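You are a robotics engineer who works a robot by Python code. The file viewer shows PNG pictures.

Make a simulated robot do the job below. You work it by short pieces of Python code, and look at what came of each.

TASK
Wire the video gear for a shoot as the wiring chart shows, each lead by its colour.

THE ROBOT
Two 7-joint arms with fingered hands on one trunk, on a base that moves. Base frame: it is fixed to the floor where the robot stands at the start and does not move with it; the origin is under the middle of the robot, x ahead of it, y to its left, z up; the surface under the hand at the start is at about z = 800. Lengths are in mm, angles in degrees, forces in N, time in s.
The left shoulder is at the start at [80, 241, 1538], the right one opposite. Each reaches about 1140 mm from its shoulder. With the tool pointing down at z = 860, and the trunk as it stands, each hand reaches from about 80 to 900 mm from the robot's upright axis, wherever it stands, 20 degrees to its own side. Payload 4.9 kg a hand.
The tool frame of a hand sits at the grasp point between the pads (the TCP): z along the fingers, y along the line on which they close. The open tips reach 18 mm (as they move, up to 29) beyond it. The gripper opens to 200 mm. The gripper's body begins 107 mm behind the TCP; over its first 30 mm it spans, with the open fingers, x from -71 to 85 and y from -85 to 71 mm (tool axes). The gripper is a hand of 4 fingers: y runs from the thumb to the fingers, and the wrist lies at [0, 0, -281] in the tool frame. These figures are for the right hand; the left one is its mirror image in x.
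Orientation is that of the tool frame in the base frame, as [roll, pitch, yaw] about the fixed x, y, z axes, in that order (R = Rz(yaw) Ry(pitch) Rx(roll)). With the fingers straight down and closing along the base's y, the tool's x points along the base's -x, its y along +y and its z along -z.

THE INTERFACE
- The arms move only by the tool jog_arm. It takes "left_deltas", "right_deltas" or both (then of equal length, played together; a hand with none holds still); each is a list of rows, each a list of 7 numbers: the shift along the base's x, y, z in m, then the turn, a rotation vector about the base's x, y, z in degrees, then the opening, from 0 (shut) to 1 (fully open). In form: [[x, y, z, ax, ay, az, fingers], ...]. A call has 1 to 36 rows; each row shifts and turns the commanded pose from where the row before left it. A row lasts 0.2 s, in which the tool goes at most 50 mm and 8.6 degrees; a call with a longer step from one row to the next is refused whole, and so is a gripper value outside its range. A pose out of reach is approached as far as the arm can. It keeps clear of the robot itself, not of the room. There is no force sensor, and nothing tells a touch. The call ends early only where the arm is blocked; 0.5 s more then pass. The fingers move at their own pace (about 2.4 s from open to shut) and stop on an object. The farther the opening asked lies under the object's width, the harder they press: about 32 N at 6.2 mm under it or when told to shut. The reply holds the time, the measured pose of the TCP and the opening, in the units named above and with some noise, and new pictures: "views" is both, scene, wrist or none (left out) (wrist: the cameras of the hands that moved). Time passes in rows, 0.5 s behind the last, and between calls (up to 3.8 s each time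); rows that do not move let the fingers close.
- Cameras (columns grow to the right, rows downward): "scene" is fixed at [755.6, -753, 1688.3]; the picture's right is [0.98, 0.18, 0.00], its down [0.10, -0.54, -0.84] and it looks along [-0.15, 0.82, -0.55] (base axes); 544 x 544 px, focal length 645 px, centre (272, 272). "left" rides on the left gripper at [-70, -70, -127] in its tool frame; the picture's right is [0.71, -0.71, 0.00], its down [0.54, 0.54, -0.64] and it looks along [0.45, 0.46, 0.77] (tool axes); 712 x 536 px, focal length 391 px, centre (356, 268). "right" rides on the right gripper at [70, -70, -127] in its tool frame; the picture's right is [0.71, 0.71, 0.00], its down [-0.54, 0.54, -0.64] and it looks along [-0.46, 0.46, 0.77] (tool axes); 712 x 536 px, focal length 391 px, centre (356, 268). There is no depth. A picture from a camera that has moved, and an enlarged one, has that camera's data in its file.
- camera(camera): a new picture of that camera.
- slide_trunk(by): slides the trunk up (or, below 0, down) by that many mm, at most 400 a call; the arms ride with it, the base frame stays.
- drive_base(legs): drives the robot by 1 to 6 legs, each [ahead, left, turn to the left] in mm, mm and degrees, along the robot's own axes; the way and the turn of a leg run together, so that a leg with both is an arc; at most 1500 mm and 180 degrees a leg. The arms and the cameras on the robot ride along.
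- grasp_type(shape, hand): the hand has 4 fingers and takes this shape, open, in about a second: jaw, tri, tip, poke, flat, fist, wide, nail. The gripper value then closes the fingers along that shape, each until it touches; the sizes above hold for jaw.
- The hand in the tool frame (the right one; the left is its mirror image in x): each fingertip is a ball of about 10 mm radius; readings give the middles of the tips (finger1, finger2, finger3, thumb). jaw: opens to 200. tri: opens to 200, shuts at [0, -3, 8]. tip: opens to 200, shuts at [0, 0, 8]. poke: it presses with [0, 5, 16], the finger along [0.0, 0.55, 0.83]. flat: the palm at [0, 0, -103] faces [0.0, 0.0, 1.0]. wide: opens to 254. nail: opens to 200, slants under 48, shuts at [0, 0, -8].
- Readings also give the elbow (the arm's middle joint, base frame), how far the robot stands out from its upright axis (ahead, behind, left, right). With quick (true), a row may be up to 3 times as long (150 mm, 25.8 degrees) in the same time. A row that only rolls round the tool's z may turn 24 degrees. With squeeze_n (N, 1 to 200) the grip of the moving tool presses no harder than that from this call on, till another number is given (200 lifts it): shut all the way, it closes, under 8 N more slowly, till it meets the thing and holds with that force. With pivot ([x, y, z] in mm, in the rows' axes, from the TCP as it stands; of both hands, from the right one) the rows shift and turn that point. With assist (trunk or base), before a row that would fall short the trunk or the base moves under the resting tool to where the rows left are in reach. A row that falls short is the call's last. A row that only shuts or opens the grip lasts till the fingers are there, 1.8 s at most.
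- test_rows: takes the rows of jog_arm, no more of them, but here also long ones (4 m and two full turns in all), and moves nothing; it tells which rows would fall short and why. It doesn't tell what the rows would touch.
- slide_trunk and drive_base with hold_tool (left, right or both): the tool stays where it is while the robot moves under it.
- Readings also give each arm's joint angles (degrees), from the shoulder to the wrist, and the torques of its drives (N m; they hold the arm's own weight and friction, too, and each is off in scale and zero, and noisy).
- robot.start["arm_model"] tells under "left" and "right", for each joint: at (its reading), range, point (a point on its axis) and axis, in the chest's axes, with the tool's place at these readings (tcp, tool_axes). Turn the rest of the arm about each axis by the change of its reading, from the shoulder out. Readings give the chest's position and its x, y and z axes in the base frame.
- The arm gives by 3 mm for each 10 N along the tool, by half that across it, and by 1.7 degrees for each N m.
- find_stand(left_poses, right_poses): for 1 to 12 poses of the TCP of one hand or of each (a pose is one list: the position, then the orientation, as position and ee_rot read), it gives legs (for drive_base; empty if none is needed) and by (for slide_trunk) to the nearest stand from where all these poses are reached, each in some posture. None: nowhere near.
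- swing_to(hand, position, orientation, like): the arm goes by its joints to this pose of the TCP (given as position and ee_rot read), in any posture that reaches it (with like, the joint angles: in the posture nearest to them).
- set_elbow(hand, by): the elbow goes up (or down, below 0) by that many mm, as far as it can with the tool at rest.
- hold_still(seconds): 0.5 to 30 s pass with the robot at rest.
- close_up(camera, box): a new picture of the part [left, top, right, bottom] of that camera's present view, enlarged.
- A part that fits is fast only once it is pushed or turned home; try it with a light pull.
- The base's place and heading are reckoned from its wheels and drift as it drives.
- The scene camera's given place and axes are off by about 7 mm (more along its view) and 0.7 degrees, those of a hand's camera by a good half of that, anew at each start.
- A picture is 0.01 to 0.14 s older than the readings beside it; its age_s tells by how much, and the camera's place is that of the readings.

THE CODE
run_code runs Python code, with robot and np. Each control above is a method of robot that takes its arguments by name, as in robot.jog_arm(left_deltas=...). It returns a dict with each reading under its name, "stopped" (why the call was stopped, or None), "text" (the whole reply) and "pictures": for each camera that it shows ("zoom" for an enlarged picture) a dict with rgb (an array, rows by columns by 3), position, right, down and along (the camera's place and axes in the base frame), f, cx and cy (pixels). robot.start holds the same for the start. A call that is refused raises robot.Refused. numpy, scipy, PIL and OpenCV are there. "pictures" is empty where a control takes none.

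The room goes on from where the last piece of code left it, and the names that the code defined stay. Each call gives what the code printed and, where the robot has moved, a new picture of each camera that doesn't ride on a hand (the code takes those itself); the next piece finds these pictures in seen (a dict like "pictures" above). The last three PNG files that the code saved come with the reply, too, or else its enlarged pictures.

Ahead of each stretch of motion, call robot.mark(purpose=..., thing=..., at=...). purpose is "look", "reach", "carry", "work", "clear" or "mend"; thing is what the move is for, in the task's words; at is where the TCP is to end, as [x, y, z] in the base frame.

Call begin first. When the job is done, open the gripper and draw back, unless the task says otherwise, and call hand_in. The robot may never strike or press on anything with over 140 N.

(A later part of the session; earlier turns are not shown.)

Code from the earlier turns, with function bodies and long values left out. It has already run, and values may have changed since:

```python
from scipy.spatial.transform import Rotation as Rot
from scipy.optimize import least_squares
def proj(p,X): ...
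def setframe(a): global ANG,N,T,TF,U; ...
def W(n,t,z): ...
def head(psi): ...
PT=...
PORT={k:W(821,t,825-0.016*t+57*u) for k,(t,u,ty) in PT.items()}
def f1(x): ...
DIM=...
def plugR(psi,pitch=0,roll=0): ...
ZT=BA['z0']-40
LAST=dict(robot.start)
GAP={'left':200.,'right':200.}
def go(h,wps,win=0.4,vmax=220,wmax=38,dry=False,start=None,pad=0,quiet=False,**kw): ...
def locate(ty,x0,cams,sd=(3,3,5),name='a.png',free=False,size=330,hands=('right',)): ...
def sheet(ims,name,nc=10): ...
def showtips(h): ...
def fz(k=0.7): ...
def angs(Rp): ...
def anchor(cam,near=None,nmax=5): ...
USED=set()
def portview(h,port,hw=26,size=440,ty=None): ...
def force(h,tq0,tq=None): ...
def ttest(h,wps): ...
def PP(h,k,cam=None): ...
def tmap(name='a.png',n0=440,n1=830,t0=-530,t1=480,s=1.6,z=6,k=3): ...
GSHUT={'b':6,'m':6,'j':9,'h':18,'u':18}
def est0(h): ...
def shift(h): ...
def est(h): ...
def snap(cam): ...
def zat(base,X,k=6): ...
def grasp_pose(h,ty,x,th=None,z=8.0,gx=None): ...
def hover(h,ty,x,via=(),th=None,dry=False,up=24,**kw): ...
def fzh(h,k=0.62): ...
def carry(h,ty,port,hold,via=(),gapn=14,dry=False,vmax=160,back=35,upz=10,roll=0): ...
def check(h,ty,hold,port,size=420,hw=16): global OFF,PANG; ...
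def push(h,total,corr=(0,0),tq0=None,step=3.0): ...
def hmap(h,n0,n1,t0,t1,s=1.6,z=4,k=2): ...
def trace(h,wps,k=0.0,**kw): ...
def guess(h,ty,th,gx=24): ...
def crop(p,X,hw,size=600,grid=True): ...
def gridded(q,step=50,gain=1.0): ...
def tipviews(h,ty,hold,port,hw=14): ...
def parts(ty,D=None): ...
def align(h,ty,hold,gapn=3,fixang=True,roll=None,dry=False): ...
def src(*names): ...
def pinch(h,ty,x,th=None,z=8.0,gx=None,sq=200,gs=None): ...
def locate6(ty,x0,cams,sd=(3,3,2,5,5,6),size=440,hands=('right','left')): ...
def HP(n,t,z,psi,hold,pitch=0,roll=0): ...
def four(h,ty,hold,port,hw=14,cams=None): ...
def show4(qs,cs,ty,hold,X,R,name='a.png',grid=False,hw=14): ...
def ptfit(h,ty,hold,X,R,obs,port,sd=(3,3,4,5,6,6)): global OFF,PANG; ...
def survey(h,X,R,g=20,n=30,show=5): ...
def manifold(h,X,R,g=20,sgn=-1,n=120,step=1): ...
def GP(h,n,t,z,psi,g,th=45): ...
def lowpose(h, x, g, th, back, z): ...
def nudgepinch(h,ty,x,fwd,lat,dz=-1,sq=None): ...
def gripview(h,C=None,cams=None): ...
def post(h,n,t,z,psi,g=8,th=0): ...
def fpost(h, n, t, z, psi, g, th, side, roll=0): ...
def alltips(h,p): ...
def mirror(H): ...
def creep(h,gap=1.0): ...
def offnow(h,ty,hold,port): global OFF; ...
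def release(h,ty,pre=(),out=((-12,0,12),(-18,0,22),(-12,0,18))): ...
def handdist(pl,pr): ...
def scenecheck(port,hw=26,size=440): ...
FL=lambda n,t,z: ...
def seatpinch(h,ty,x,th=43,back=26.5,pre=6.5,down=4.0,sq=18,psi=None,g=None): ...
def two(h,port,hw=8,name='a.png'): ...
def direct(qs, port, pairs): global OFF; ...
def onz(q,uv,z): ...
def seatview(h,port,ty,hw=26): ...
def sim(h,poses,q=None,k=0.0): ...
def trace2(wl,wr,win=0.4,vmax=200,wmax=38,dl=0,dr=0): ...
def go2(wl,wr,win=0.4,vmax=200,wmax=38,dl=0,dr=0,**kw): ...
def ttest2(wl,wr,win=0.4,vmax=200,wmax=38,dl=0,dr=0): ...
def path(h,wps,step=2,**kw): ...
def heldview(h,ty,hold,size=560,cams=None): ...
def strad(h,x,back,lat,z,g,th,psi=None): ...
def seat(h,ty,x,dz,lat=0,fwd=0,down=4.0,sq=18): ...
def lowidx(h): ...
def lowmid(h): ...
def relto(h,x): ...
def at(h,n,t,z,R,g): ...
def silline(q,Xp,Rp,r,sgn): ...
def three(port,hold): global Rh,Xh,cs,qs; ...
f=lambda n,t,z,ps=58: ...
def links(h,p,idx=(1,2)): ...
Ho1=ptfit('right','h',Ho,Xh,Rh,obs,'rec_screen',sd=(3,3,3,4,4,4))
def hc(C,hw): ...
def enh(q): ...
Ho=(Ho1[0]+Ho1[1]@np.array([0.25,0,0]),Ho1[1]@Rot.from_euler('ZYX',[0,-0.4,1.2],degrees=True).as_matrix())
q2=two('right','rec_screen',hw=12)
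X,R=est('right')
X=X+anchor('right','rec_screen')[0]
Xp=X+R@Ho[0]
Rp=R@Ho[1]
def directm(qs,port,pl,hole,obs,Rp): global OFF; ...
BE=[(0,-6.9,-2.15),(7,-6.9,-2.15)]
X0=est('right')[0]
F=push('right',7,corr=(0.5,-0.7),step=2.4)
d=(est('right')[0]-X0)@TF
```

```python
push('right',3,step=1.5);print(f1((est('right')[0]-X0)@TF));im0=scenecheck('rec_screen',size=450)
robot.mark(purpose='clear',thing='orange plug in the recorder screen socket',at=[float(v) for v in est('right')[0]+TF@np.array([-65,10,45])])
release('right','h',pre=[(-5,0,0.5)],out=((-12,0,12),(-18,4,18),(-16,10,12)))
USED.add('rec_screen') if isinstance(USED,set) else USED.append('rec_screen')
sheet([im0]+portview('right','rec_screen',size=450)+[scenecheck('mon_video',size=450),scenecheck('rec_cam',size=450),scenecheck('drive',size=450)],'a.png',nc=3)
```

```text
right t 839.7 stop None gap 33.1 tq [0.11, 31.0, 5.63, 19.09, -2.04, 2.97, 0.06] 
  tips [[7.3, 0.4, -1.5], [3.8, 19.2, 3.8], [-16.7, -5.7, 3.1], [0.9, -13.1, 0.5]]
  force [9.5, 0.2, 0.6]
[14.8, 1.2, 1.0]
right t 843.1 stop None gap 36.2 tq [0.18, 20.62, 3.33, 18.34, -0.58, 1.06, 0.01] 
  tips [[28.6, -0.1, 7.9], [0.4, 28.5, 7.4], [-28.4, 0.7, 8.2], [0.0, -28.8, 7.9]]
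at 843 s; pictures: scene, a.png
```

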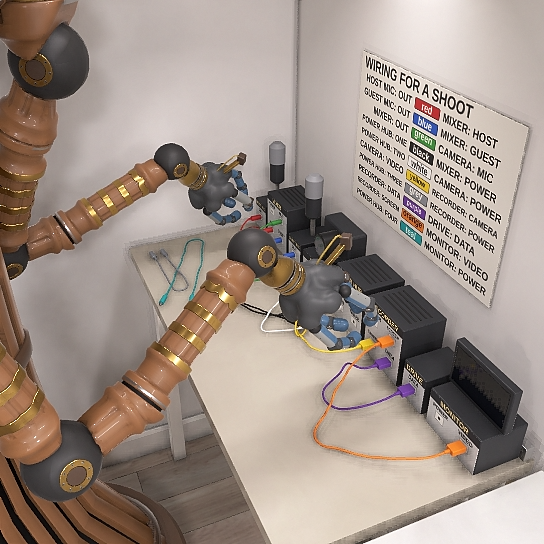

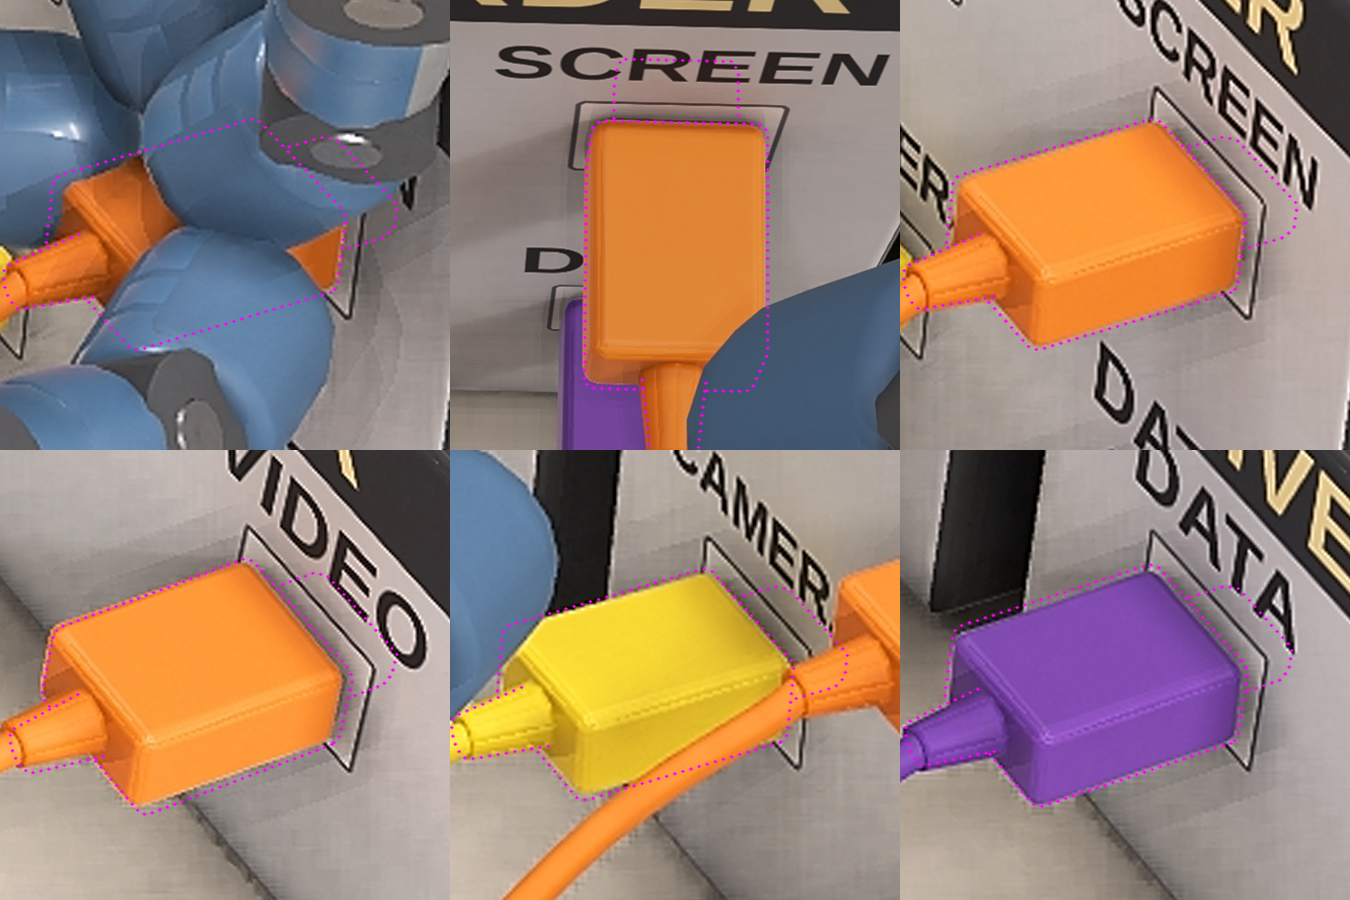

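```python
xA=np.array([526.8,416.5,94.0])
hovA=lowpose('right',xA,24,38,28,52)
wr=[GP('right',640,-60,125,35,24,42),GP('right',565,200,100,75,24,40),GP('right',532,345,72,92,24,38),hovA+(110,)]
for park in (GP('left',765,372,250,0,30,72),GP('left',775,385,300,-4,30,70)):
    wl=[GP('left',745,380,170,0,30,55)+(120,),park+(120,)]
    trace2(wl,wr+[lowpose('right',xA,24,38,26,8)+(50,)],dr=1);ttest2(wl,wr+[lowpose('right',xA,24,38,26,8)+(50,)],dr=1)
```

```text
25 rows ( 10 24 ) dist [359, 355, 331, 303, 274, 228, 162, 96, 46, 31, 51, 66, 74] (31, 'wrist', 'camera') clear (52, 'finger', 'mixer') (57, 'finger', 'rec/hub')
  left err 0 margin 15 q [ 10. -24.  64. 132.  56. -53. 107.] elbow [160. 193. 992.] max elbow t 209
  right err 0 margin 16 q [-59.  50. -59.  47.  66. -50.  95.] elbow [ 339. -125. 1138.] max elbow t -125
  ['every row is in reach'] ['right hand would fall short: row 3, 4, 5 (row 3: the arm would meet the other arm; short by 112.0 mm and 13.0 degrees; the last pose is in reach with the trunk moved by 5']
['every row is in reach']
25 rows ( 12 24 ) dist [359, 355, 331, 301, 270, 239, 190, 128, 87, 75, 88, 92, 97] (75, 'forearm', 'camera') clear (36, 'palm', 'lwall') (57, 'finger', 'rec/hub')
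  left err 0 margin 14 q [ -9. -18.  88. 133.  59. -68. 107.] elbow [224. 215. 981.] max elbow t 215
  right err 0 margin 16 q [-59.  50. -59.  47.  66. -50.  95.] elbow [ 339. -125. 1138.] max elbow t -125
  ['every row is in reach'] ['right hand would fall short: row 3, 4, 5 (row 3: the arm would meet the other arm; short by 112.0 mm and 13.0 degrees; the last pose is in reach with the trunk moved by 5']
['every row is in reach']
at 843 s; pictures: scene
```

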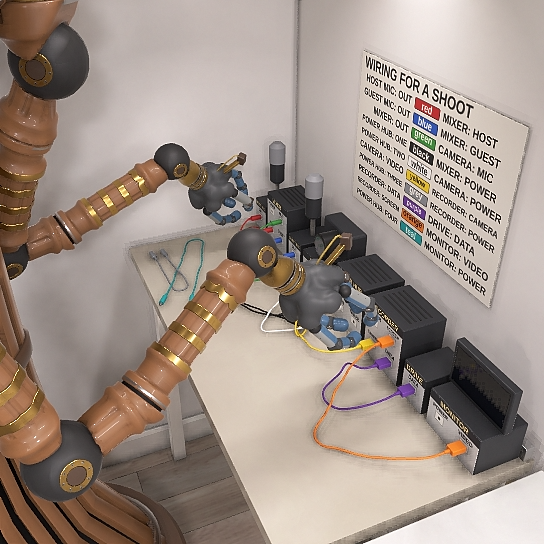

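```python
park=GP('left',778,376,320,-3,30,68);wl=[GP('left',745,378,170,0,30,55)+(150,),park+(150,)]
trace2(wl,wr,dr=1);ttest2(wl,wr,dr=1)
robot.mark(purpose='reach',thing='plug of the grey lead',at=[float(v) for v in lowpose('right',xA,24,38,26,8)[0]])
go2(wl,wr,dr=1)
xA,im1=locate('b',xA,['right'],hands=('right',),size=450,name=None)
xB_,im2=locate('b',(497,416,95),['right'],hands=('right',),size=450,name=None);sheet(im1+im2,'a.png')
sheet([hmap('right',450,600,300,470,6)],'b.png');print(relto('right',xA))
```

```text
21 rows ( 11 20 ) dist [359, 355, 332, 301, 268, 238, 193, 137, 95, 87, 83] (81, 'forearm', 'wrist') clear (48, 'palm', 'lwall') (57, 'finger', 'rec/hub')
  left err 0 margin 12 q [-17. -18.  95. 135.  55. -72. 113.] elbow [239. 227. 983.] max elbow t 227
  right err 0 margin 16 q [-55.  51. -60.  54.  63. -54. 100.] elbow [ 352. -142. 1141.] max elbow t -142
  ['every row is in reach'] ['right hand would fall short: row 3, 4 (row 3: the arm would meet the other arm; short by 112.0 mm and 13.0 degrees; the last pose is in reach with the trunk moved by 50.0']
['every row is in reach']
left t 847.6 stop None gap 30.1 q [-14. -21.  92. 136.  56. -69. 114.] elb [223. 239. 992.] tq [-1.19, -8.82, 3.54, 11.77, 0.91, 2.12, 0.12]
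   err [0.6, 0.8, 0.9]
right t 847.6 stop None gap 23.7 q [-55.  50. -60.  56.  62. -55. 101.] elb [ 351. -147. 1142.] tq [0.35, 38.87, 7.31, 15.11, 1.0, 0.85, 0.02]
   err [0.7, -1.2, -1.0]
plug [526.2, 417.6, 94.4] 0.75
plug [497.3, 416.9, 93.8] 0.52
[[-30.6, -16.0, 51.0], [-30.3, 14.7, 51.4]]
at 848 s; pictures: scene, a.png, b.png
```

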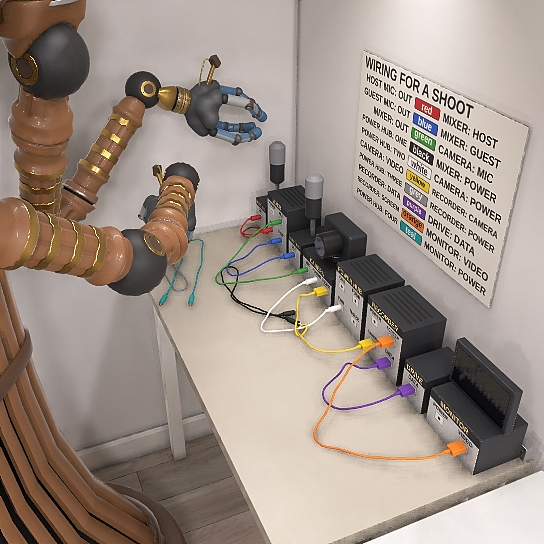

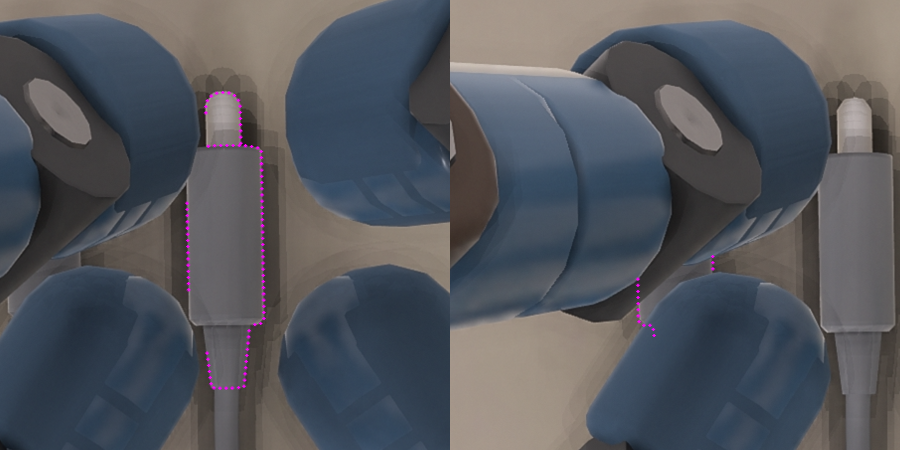

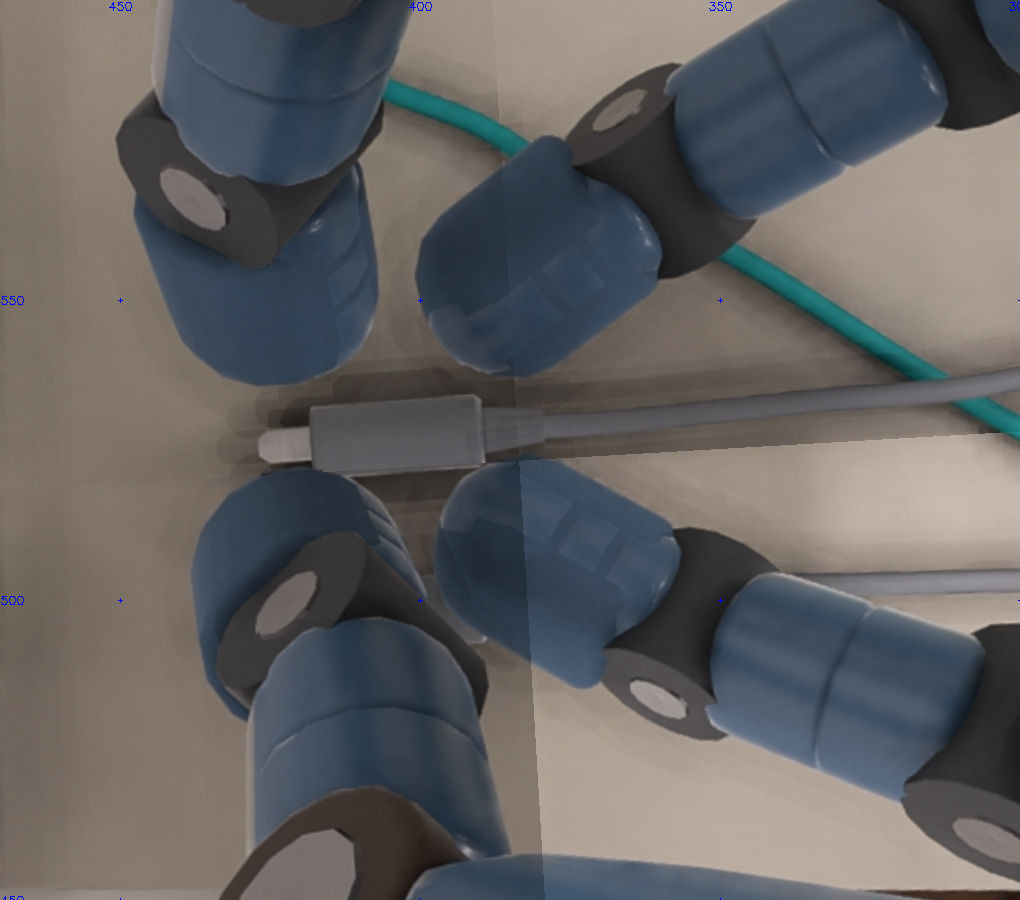

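```python
tmap('a.png')
im=hmap('right',440,640,280,480,s=4,z=7)
sheet([im],'b.png')
p=snap('right');sheet([p['rgb']],'c.png')
print(USED); print(LAST['time'] if 'time' in LAST else LAST.keys())
```

```text
{'mon_video', 'mix_host', 'mix_out', 'rec_screen', 'cam_mic', 'drive', 'mix_guest', 'rec_cam', 'host', 'cam_power', 'guest', 'rec_data', 'cam_video', 'hub2'}
dict_keys(['stopped', 'text', 'time_s', 'left_position', 'left_ee_rot', 'left_finger_gap', 'left_shape', 'left_fingertips', 'left_joint angles', 'left_joint torques', 'left_elbow', 'right_position', 'right_ee_rot', 'right_finger_gap', 'right_shape', 'right_fingertips', 'right_joint angles', 'right_joint torques', 'right_elbow', 'trunk travel left (down, up)', 'robot x, y, heading', 'stands out', 'chest position', 'chest axes', 'pictures', 'arm_model', 'stopped (left hand)', "right joints allow a turn about the tool's z of", "left joints allow a turn about the tool's z of", 'taken', 'left hand out of reach, approached as far as the arm can'])
at 848 s; pictures: a.png, b.png, c.png
```

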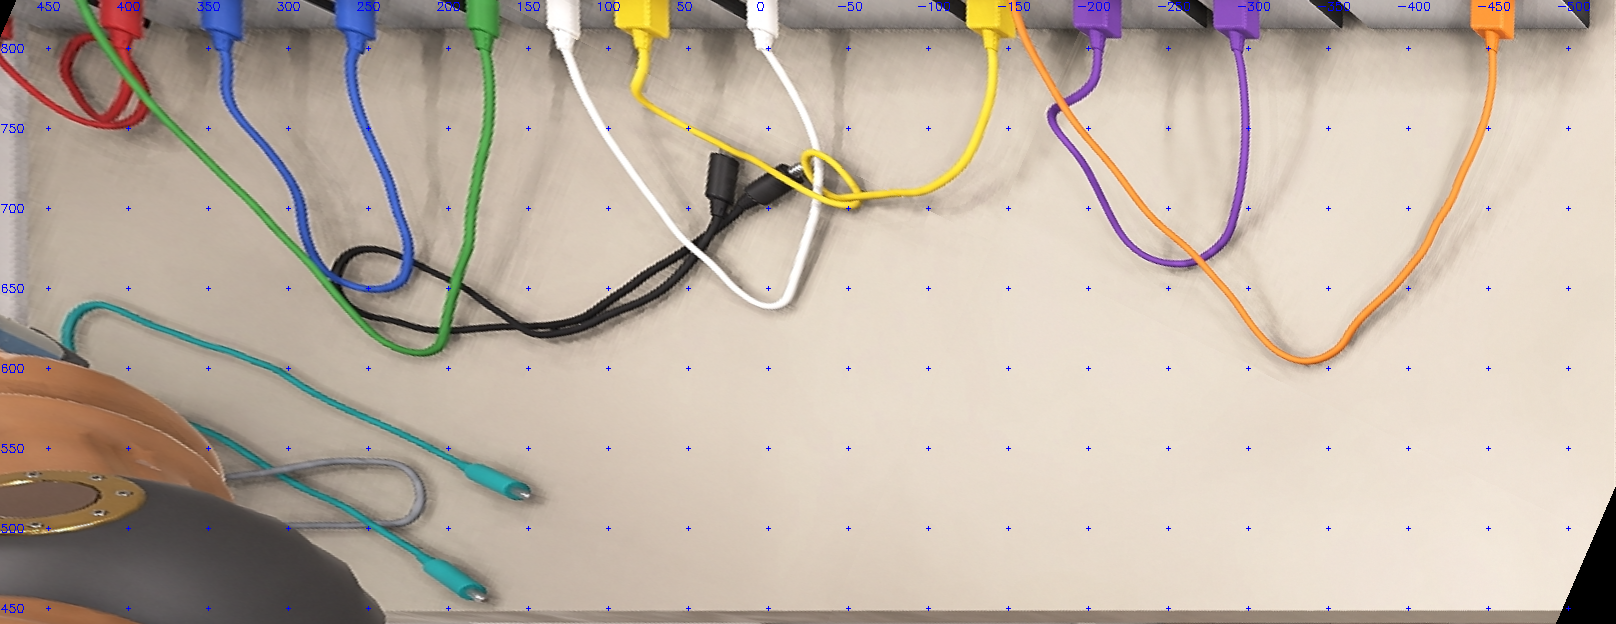

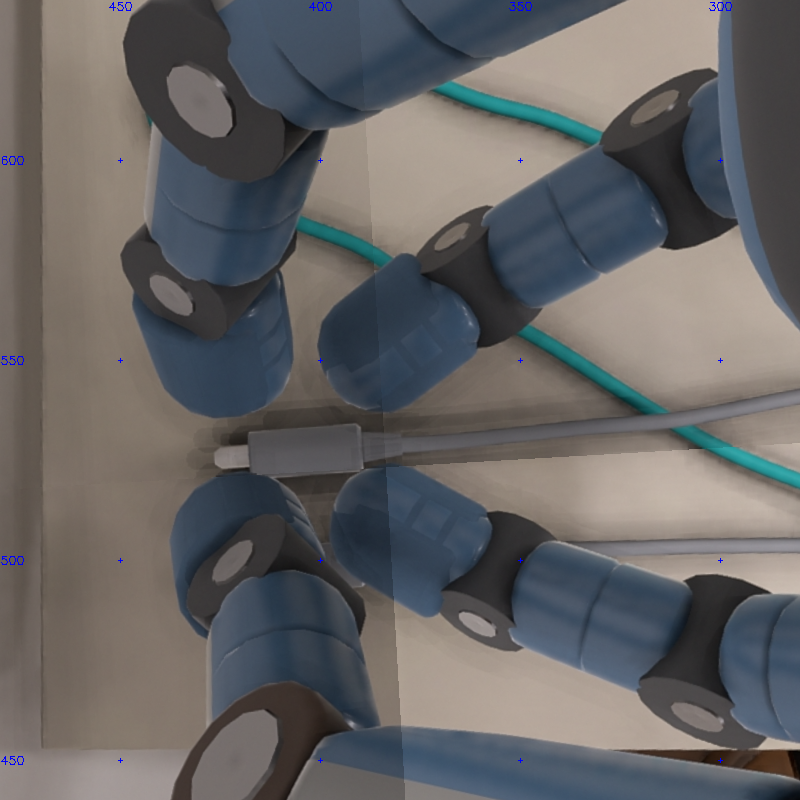

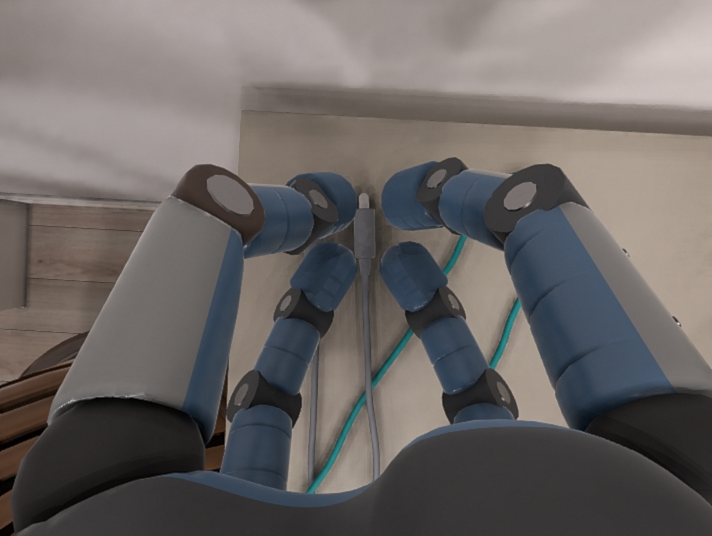

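```python
print(DIM, GSHUT, PT)
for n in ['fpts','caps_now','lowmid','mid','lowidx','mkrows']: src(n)
b=snap('right');p=zat(b,W(526,405,ZT+6),5)
sheet([np.clip(p['rgb']*1.4,0,255)],'a.png')
print(relto('right',xA))
```

```text
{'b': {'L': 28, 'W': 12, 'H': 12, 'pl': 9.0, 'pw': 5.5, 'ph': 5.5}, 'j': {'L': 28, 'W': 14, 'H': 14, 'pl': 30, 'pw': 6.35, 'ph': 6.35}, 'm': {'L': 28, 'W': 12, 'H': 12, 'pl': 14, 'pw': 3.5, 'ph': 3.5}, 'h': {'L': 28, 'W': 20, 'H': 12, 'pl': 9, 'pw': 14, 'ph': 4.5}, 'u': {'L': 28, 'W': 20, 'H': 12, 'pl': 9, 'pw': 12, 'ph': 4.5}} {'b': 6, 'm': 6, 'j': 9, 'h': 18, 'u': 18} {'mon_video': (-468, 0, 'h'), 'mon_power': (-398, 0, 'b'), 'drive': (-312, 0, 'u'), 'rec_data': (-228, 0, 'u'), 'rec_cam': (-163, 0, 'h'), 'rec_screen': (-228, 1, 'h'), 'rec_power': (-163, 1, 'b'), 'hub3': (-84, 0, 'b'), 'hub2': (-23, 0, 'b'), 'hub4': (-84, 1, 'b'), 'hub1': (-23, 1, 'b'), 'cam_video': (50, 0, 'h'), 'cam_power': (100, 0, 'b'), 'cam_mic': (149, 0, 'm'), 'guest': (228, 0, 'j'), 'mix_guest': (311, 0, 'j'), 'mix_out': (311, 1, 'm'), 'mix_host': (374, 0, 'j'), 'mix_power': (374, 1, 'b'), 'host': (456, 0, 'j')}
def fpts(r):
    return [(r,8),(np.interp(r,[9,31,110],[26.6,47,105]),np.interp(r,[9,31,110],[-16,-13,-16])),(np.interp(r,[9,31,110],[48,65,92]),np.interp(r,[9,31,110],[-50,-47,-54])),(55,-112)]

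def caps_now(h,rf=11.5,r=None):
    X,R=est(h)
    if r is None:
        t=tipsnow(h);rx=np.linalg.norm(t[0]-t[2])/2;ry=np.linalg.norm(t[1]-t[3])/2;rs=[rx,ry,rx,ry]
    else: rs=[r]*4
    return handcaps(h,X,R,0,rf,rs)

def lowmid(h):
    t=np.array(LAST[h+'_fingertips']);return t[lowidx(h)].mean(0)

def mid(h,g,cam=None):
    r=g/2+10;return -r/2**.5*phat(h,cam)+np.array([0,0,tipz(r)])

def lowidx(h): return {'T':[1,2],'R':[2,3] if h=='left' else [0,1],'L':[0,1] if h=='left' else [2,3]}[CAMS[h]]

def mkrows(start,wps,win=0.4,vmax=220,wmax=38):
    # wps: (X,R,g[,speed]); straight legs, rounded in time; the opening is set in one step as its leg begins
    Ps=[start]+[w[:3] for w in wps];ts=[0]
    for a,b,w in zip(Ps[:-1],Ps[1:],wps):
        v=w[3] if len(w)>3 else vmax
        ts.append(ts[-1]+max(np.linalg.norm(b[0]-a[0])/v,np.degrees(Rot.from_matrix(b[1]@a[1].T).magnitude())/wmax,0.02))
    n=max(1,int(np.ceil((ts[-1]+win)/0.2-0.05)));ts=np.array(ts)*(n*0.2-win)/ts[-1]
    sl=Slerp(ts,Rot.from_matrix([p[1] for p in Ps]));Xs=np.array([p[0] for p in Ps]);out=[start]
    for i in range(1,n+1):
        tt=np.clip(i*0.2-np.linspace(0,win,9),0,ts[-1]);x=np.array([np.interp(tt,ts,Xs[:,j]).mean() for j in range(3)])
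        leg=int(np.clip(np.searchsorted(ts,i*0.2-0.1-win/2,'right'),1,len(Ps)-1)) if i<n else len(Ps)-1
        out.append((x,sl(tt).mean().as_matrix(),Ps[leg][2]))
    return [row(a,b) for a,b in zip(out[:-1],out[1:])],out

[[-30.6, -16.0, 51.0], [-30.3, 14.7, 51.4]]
at 848 s; pictures: a.png
```

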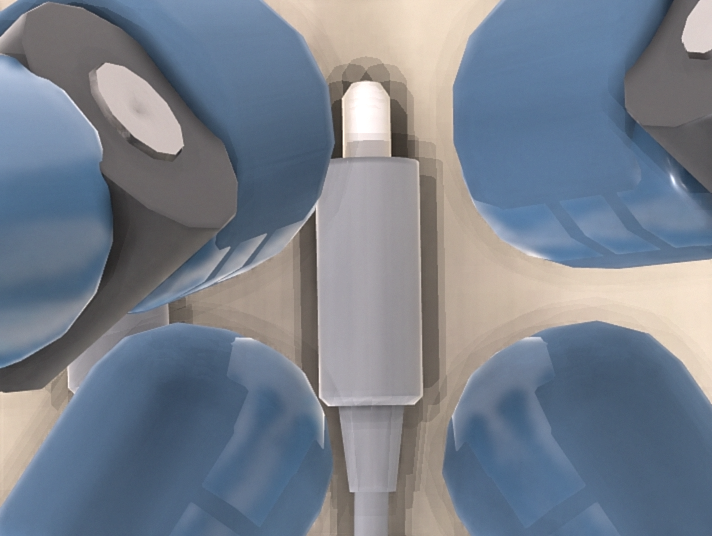

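```python
h='right'
x1=np.array(xA,float)
robot.mark(purpose='reach',thing='grey lead plug',at=f1(strad(h,x1,11,0,16,10,43)[0]))
go(h,[strad(h,x1,11,0,30,10,43)+(70,),strad(h,x1,11,0,16,10,43)+(30,)],win=0.2,quiet=True)
print(relto(h,x1),LAST['right_joint torques'])
X,R=est(h);im=zat(snap(h),X+R@lowmid(h),3)['rgb']
sheet([np.clip(im*1.3,0,255)],'a.png')
```

```text
[[-10.4, -12.2, 16.8], [-11.3, 9.7, 15.5]] [1.05, 37.81, 5.79, 14.96, 0.87, 0.7, 0.04]
at 850 s; pictures: scene, a.png
```

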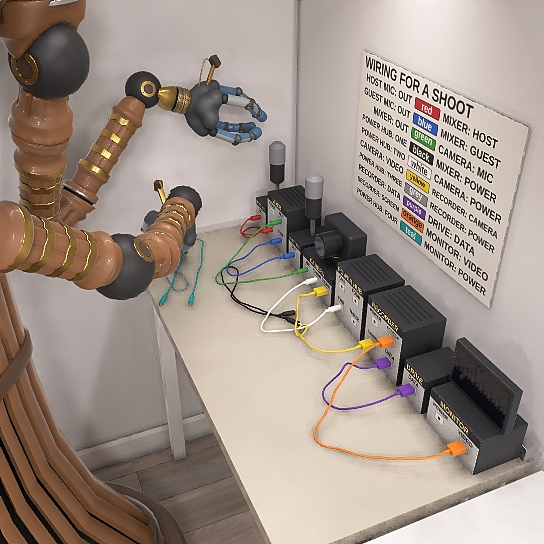

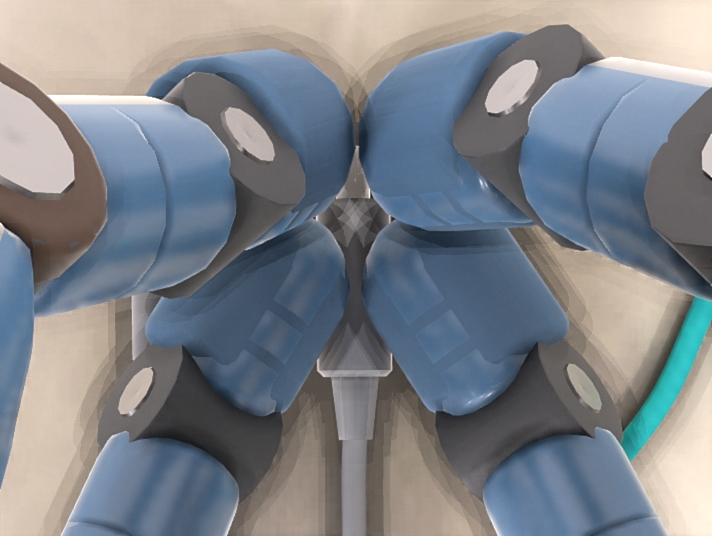

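```python
robot.mark(purpose='work',thing='grey lead plug',at=f1(strad(h,x1,11,-17,16,10,43)[0]))
go(h,[strad(h,x1,11,-17,15.5,10,43)+(25,)],win=0.2,quiet=True)
print(relto(h,x1),LAST['right_joint torques'])
robot.mark(purpose='reach',thing='grey lead plug',at=f1(strad(h,x1,27,-15,26,29,43)[0]))
go(h,[strad(h,x1,13,-16,24,29,43)+(30,),strad(h,x1,27,-15,26,29,43)+(40,)],win=0.2,quiet=True)
print(relto(h,x1))
x,ims=locate('b',(x1[0]+14,x1[1]+1,94),['right'],sd=(5,3,8),size=500)
X,R=est(h);im=zat(snap(h),X+R@lowmid(h),2)['rgb']
sheet([ims[0],np.clip(im*1.3,0,255)],'a.png')
```

```text
[[-11.2, -28.2, 15.6], [-11.0, -6.0, 15.9]] [0.99, 38.55, 4.96, 13.73, 0.57, 0.74, 0.04]
[[-28.2, -30.7, 24.9], [-28.1, 3.5, 25.9]]
plug [543.8, 418.7, 90.5] 0.76
at 852 s; pictures: scene, a.png
```

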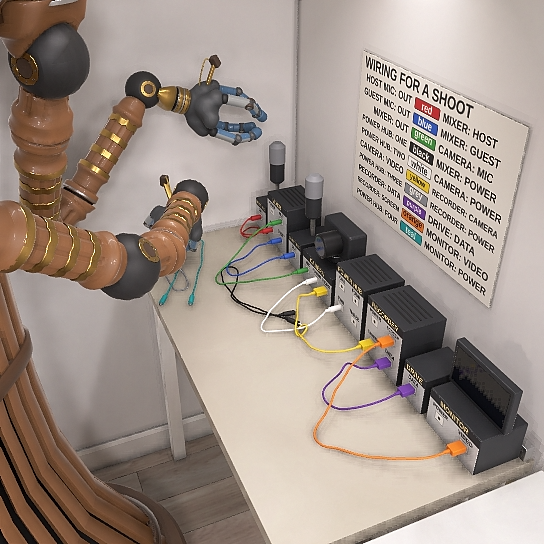

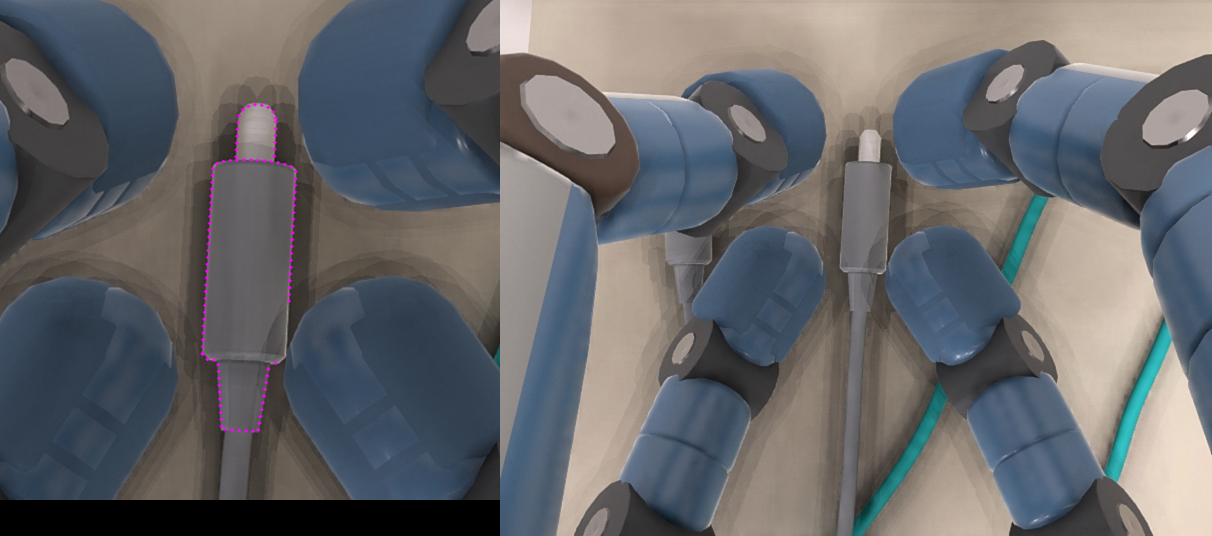

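```python
xg=x.copy()
robot.mark(purpose='reach',thing='grey lead plug',at=f1(lowpose(h,xg,29,43,25.5,6)[0]))
ims=seatpinch(h,'b',xg,43,back=25.5,psi=91)
sheet([np.clip(i*1.3,0,255) for i in ims],'a.png')
```

```text
down [[-24.4, -18.3, 10.4], [-25.2, 14.7, 11.5]] [-0.46, 35.34, 4.94, 11.87, 0.53, 0.57, 0.05]
right t 854.9 stop None gap 15.3 tq [-0.22, 36.88, 5.39, 14.44, 1.23, 0.69, 0.02] 
  tips [[9.3, 0.4, 2.8], [3.8, 13.7, 6.5], [-11.7, -3.4, 5.2], [-0.2, -10.9, 5.1]]
  shut [[-18.3, -13.5, 10.0], [-18.7, 9.5, 11.8]]
at 856 s; pictures: scene, a.png
```

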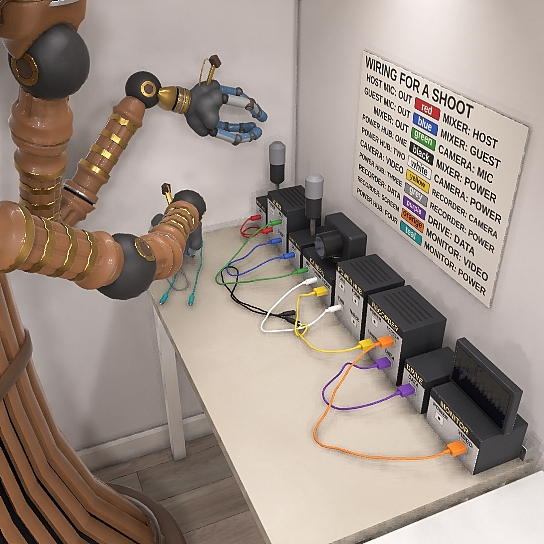

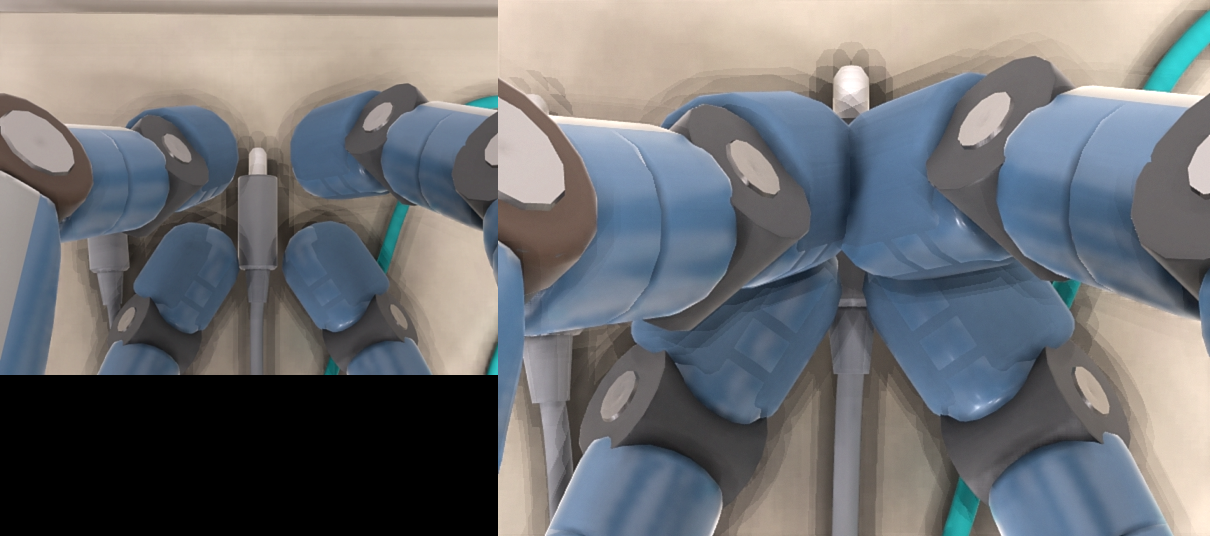

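```python
X,R=est(h)
Xp=W(xg[0],xg[1],ZT+6)+6*head(xg[2])-1.7*np.cross(U,head(xg[2]));Rp=plugR(91)
hold=(R.T@(Xp-X),R.T@Rp)
robot.mark(purpose='carry',thing='grey lead plug',at=f1(X+U*50-T*15))
go(h,[(X+U*15,R,GAP[h],40),(X+U*50-T*15,R,GAP[h],80)],win=0.2,quiet=True)
showtips(h)
heldview(h,'b',hold,cams=(h,))
```

```text
tips [[8.7, -0.4, 3.3], [3.8, 13.7, 6.5], [-11.7, -3.4, 5.2], [-0.2, -10.9, 5.1]] 
  in table frame [[550.1, 394.3, 70.6], [556.8, 386.8, 59.2], [533.7, 386.3, 60.9], [536.4, 396.1, 70.1]]
at 863 s; pictures: scene, a.png
```

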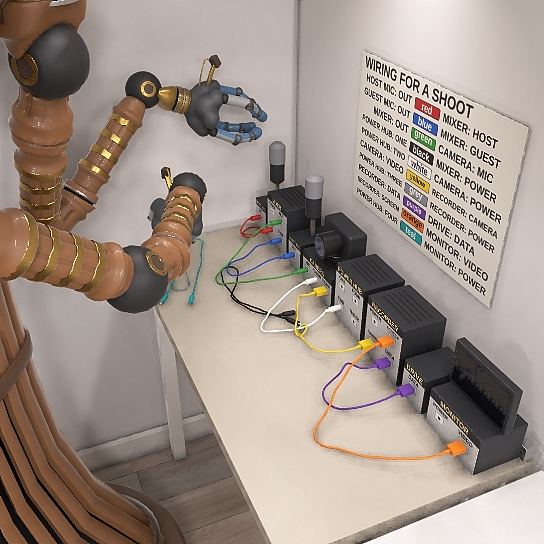

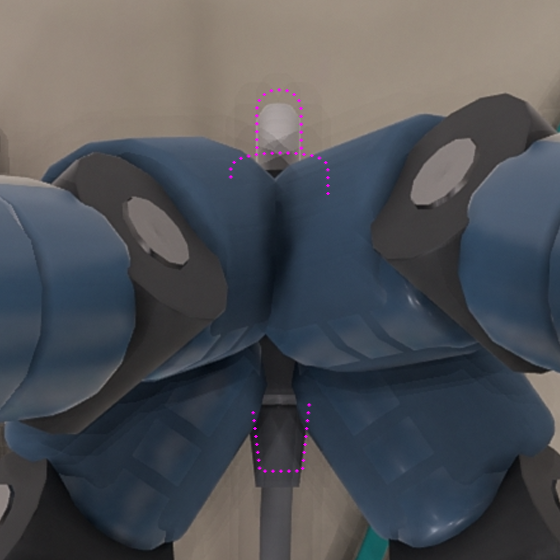

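```python
hold=(hold[0]-hold[1][:,0]*2.0,hold[1])
g=GAP[h]
wps=[HP(580,280,90,72,hold)+(g,150),HP(610,100,95,30,hold)+(g,150),HP(615,-40,85,5,hold)+(g,120)]
trace(h,wps)
```

```text
18 rows; q [-13.   3. -56. 114. -18. -78. 164.] err 0 elbow t [-163, -195, -246, -282, -301, -305, -303, -299, -294, -291] clear (79, 'finger', 'lwall')
   ['every row is in reach']
at 865 s; pictures: scene
```

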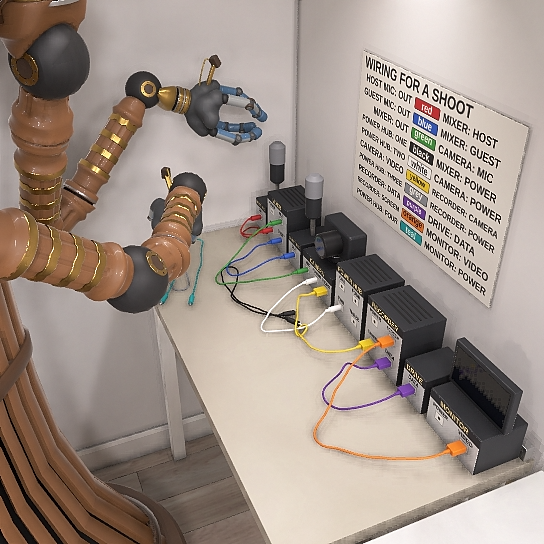

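```python
robot.mark(purpose='carry',thing='grey lead plug',at=f1(wps[-1][0]))
go(h,wps,quiet=True)
tmap('a.png',440,830,-200,480,s=2.2)
```

```text
at 871 s; pictures: scene, a.png
```

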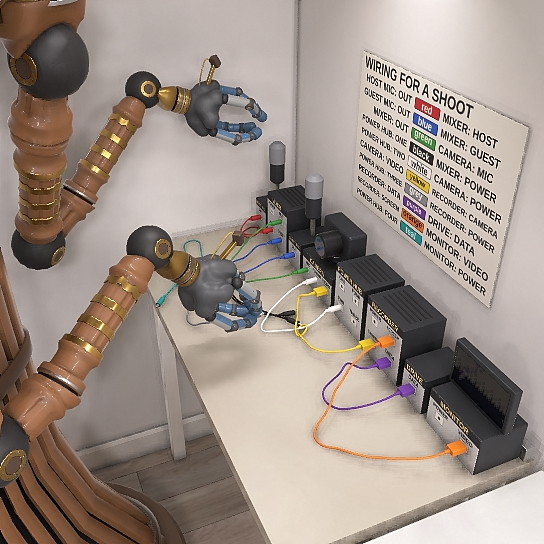

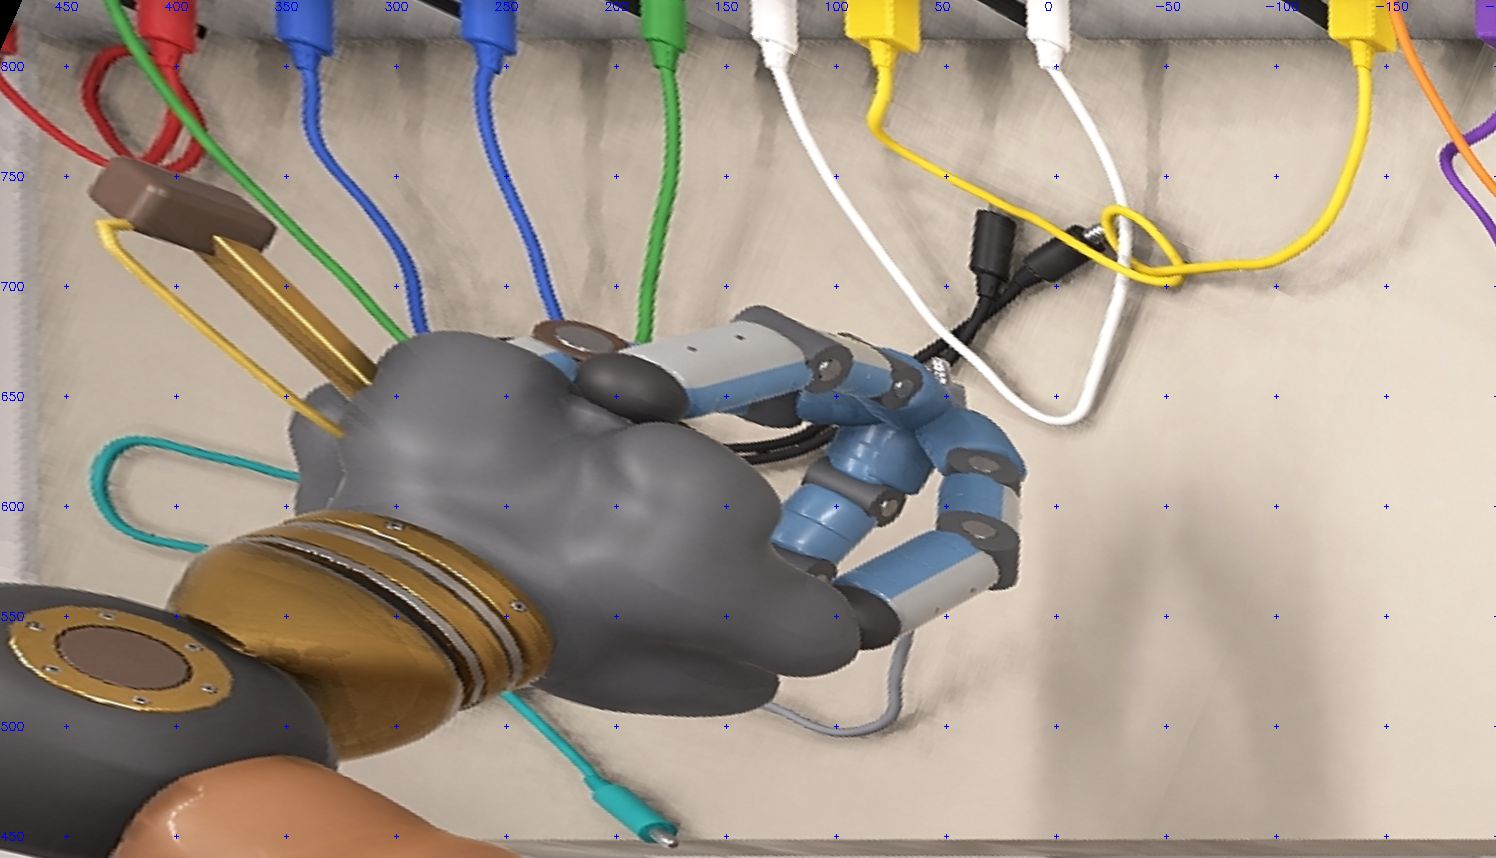

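```python
a=snap('right');b=snap('left')
sheet([a['rgb'],b['rgb']],'a.png')
p=zat(snap('scene'),W(520,230,ZT),5);sheet([p['rgb']],'b.png')
```

```text
at 871 s; pictures: a.png, b.png
```

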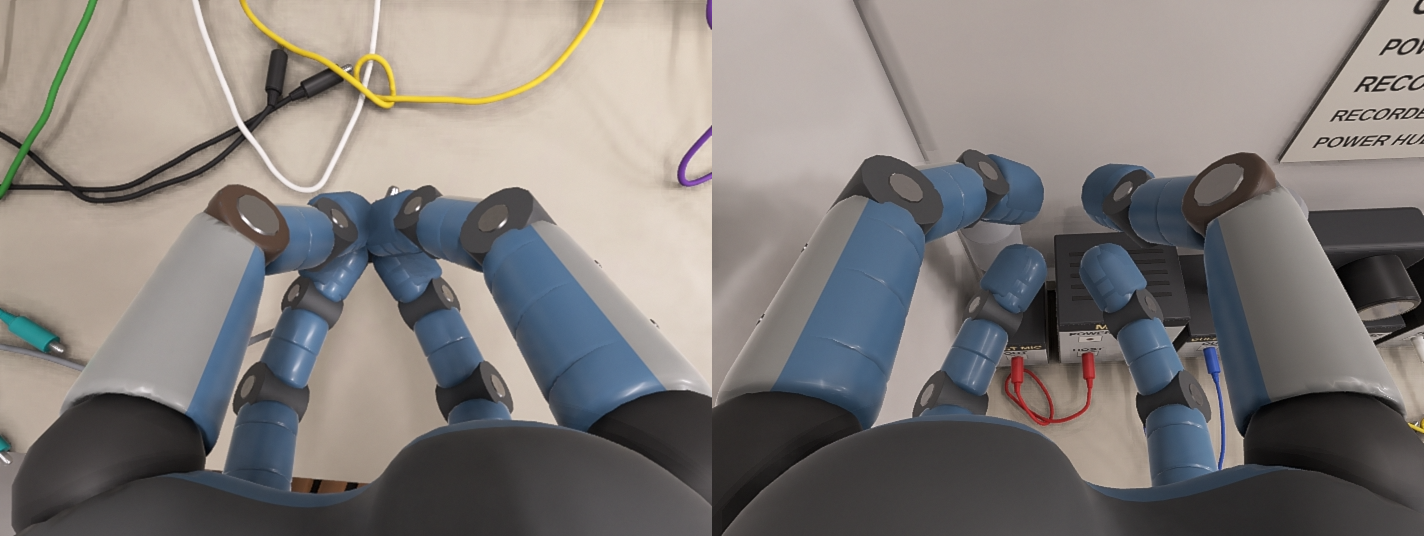

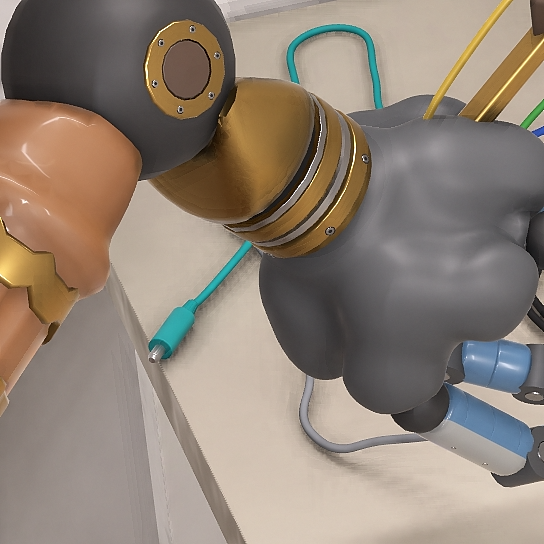

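```python
showtips(h)
heldview(h,'b',hold)
```

```text
tips [[11.2, 0.1, 4.6], [1.2, 15.2, 7.4], [-12.7, -1.9, 6.5], [0.5, -12.0, 7.2]] 
  in table frame [[602.4, -49.1, 101.8], [591.8, -53.8, 87.6], [590.8, -31.9, 89.8], [603.4, -32.9, 100.5]]
at 871 s; pictures: a.png
```

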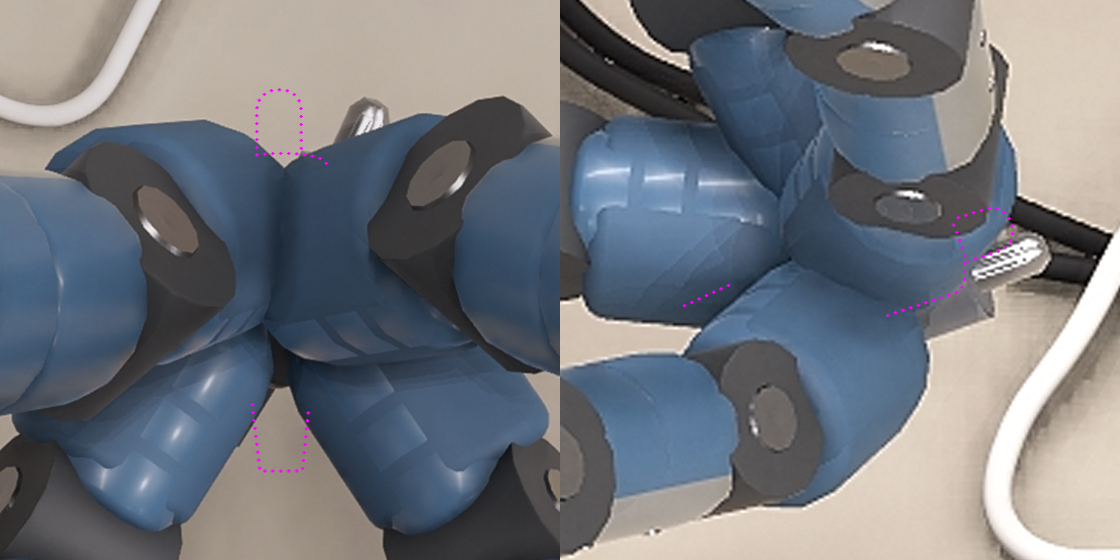

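```python
wps=[HP(645,-130,85,0,hold)+(g,90)]
robot.mark(purpose='carry',thing='grey lead plug',at=f1(wps[-1][0]))
go(h,wps,quiet=True)
tmap('b.png',440,700,-100,480,s=2.6)
heldview(h,'b',hold)
```

```text
at 873 s; pictures: scene, b.png, a.png
```

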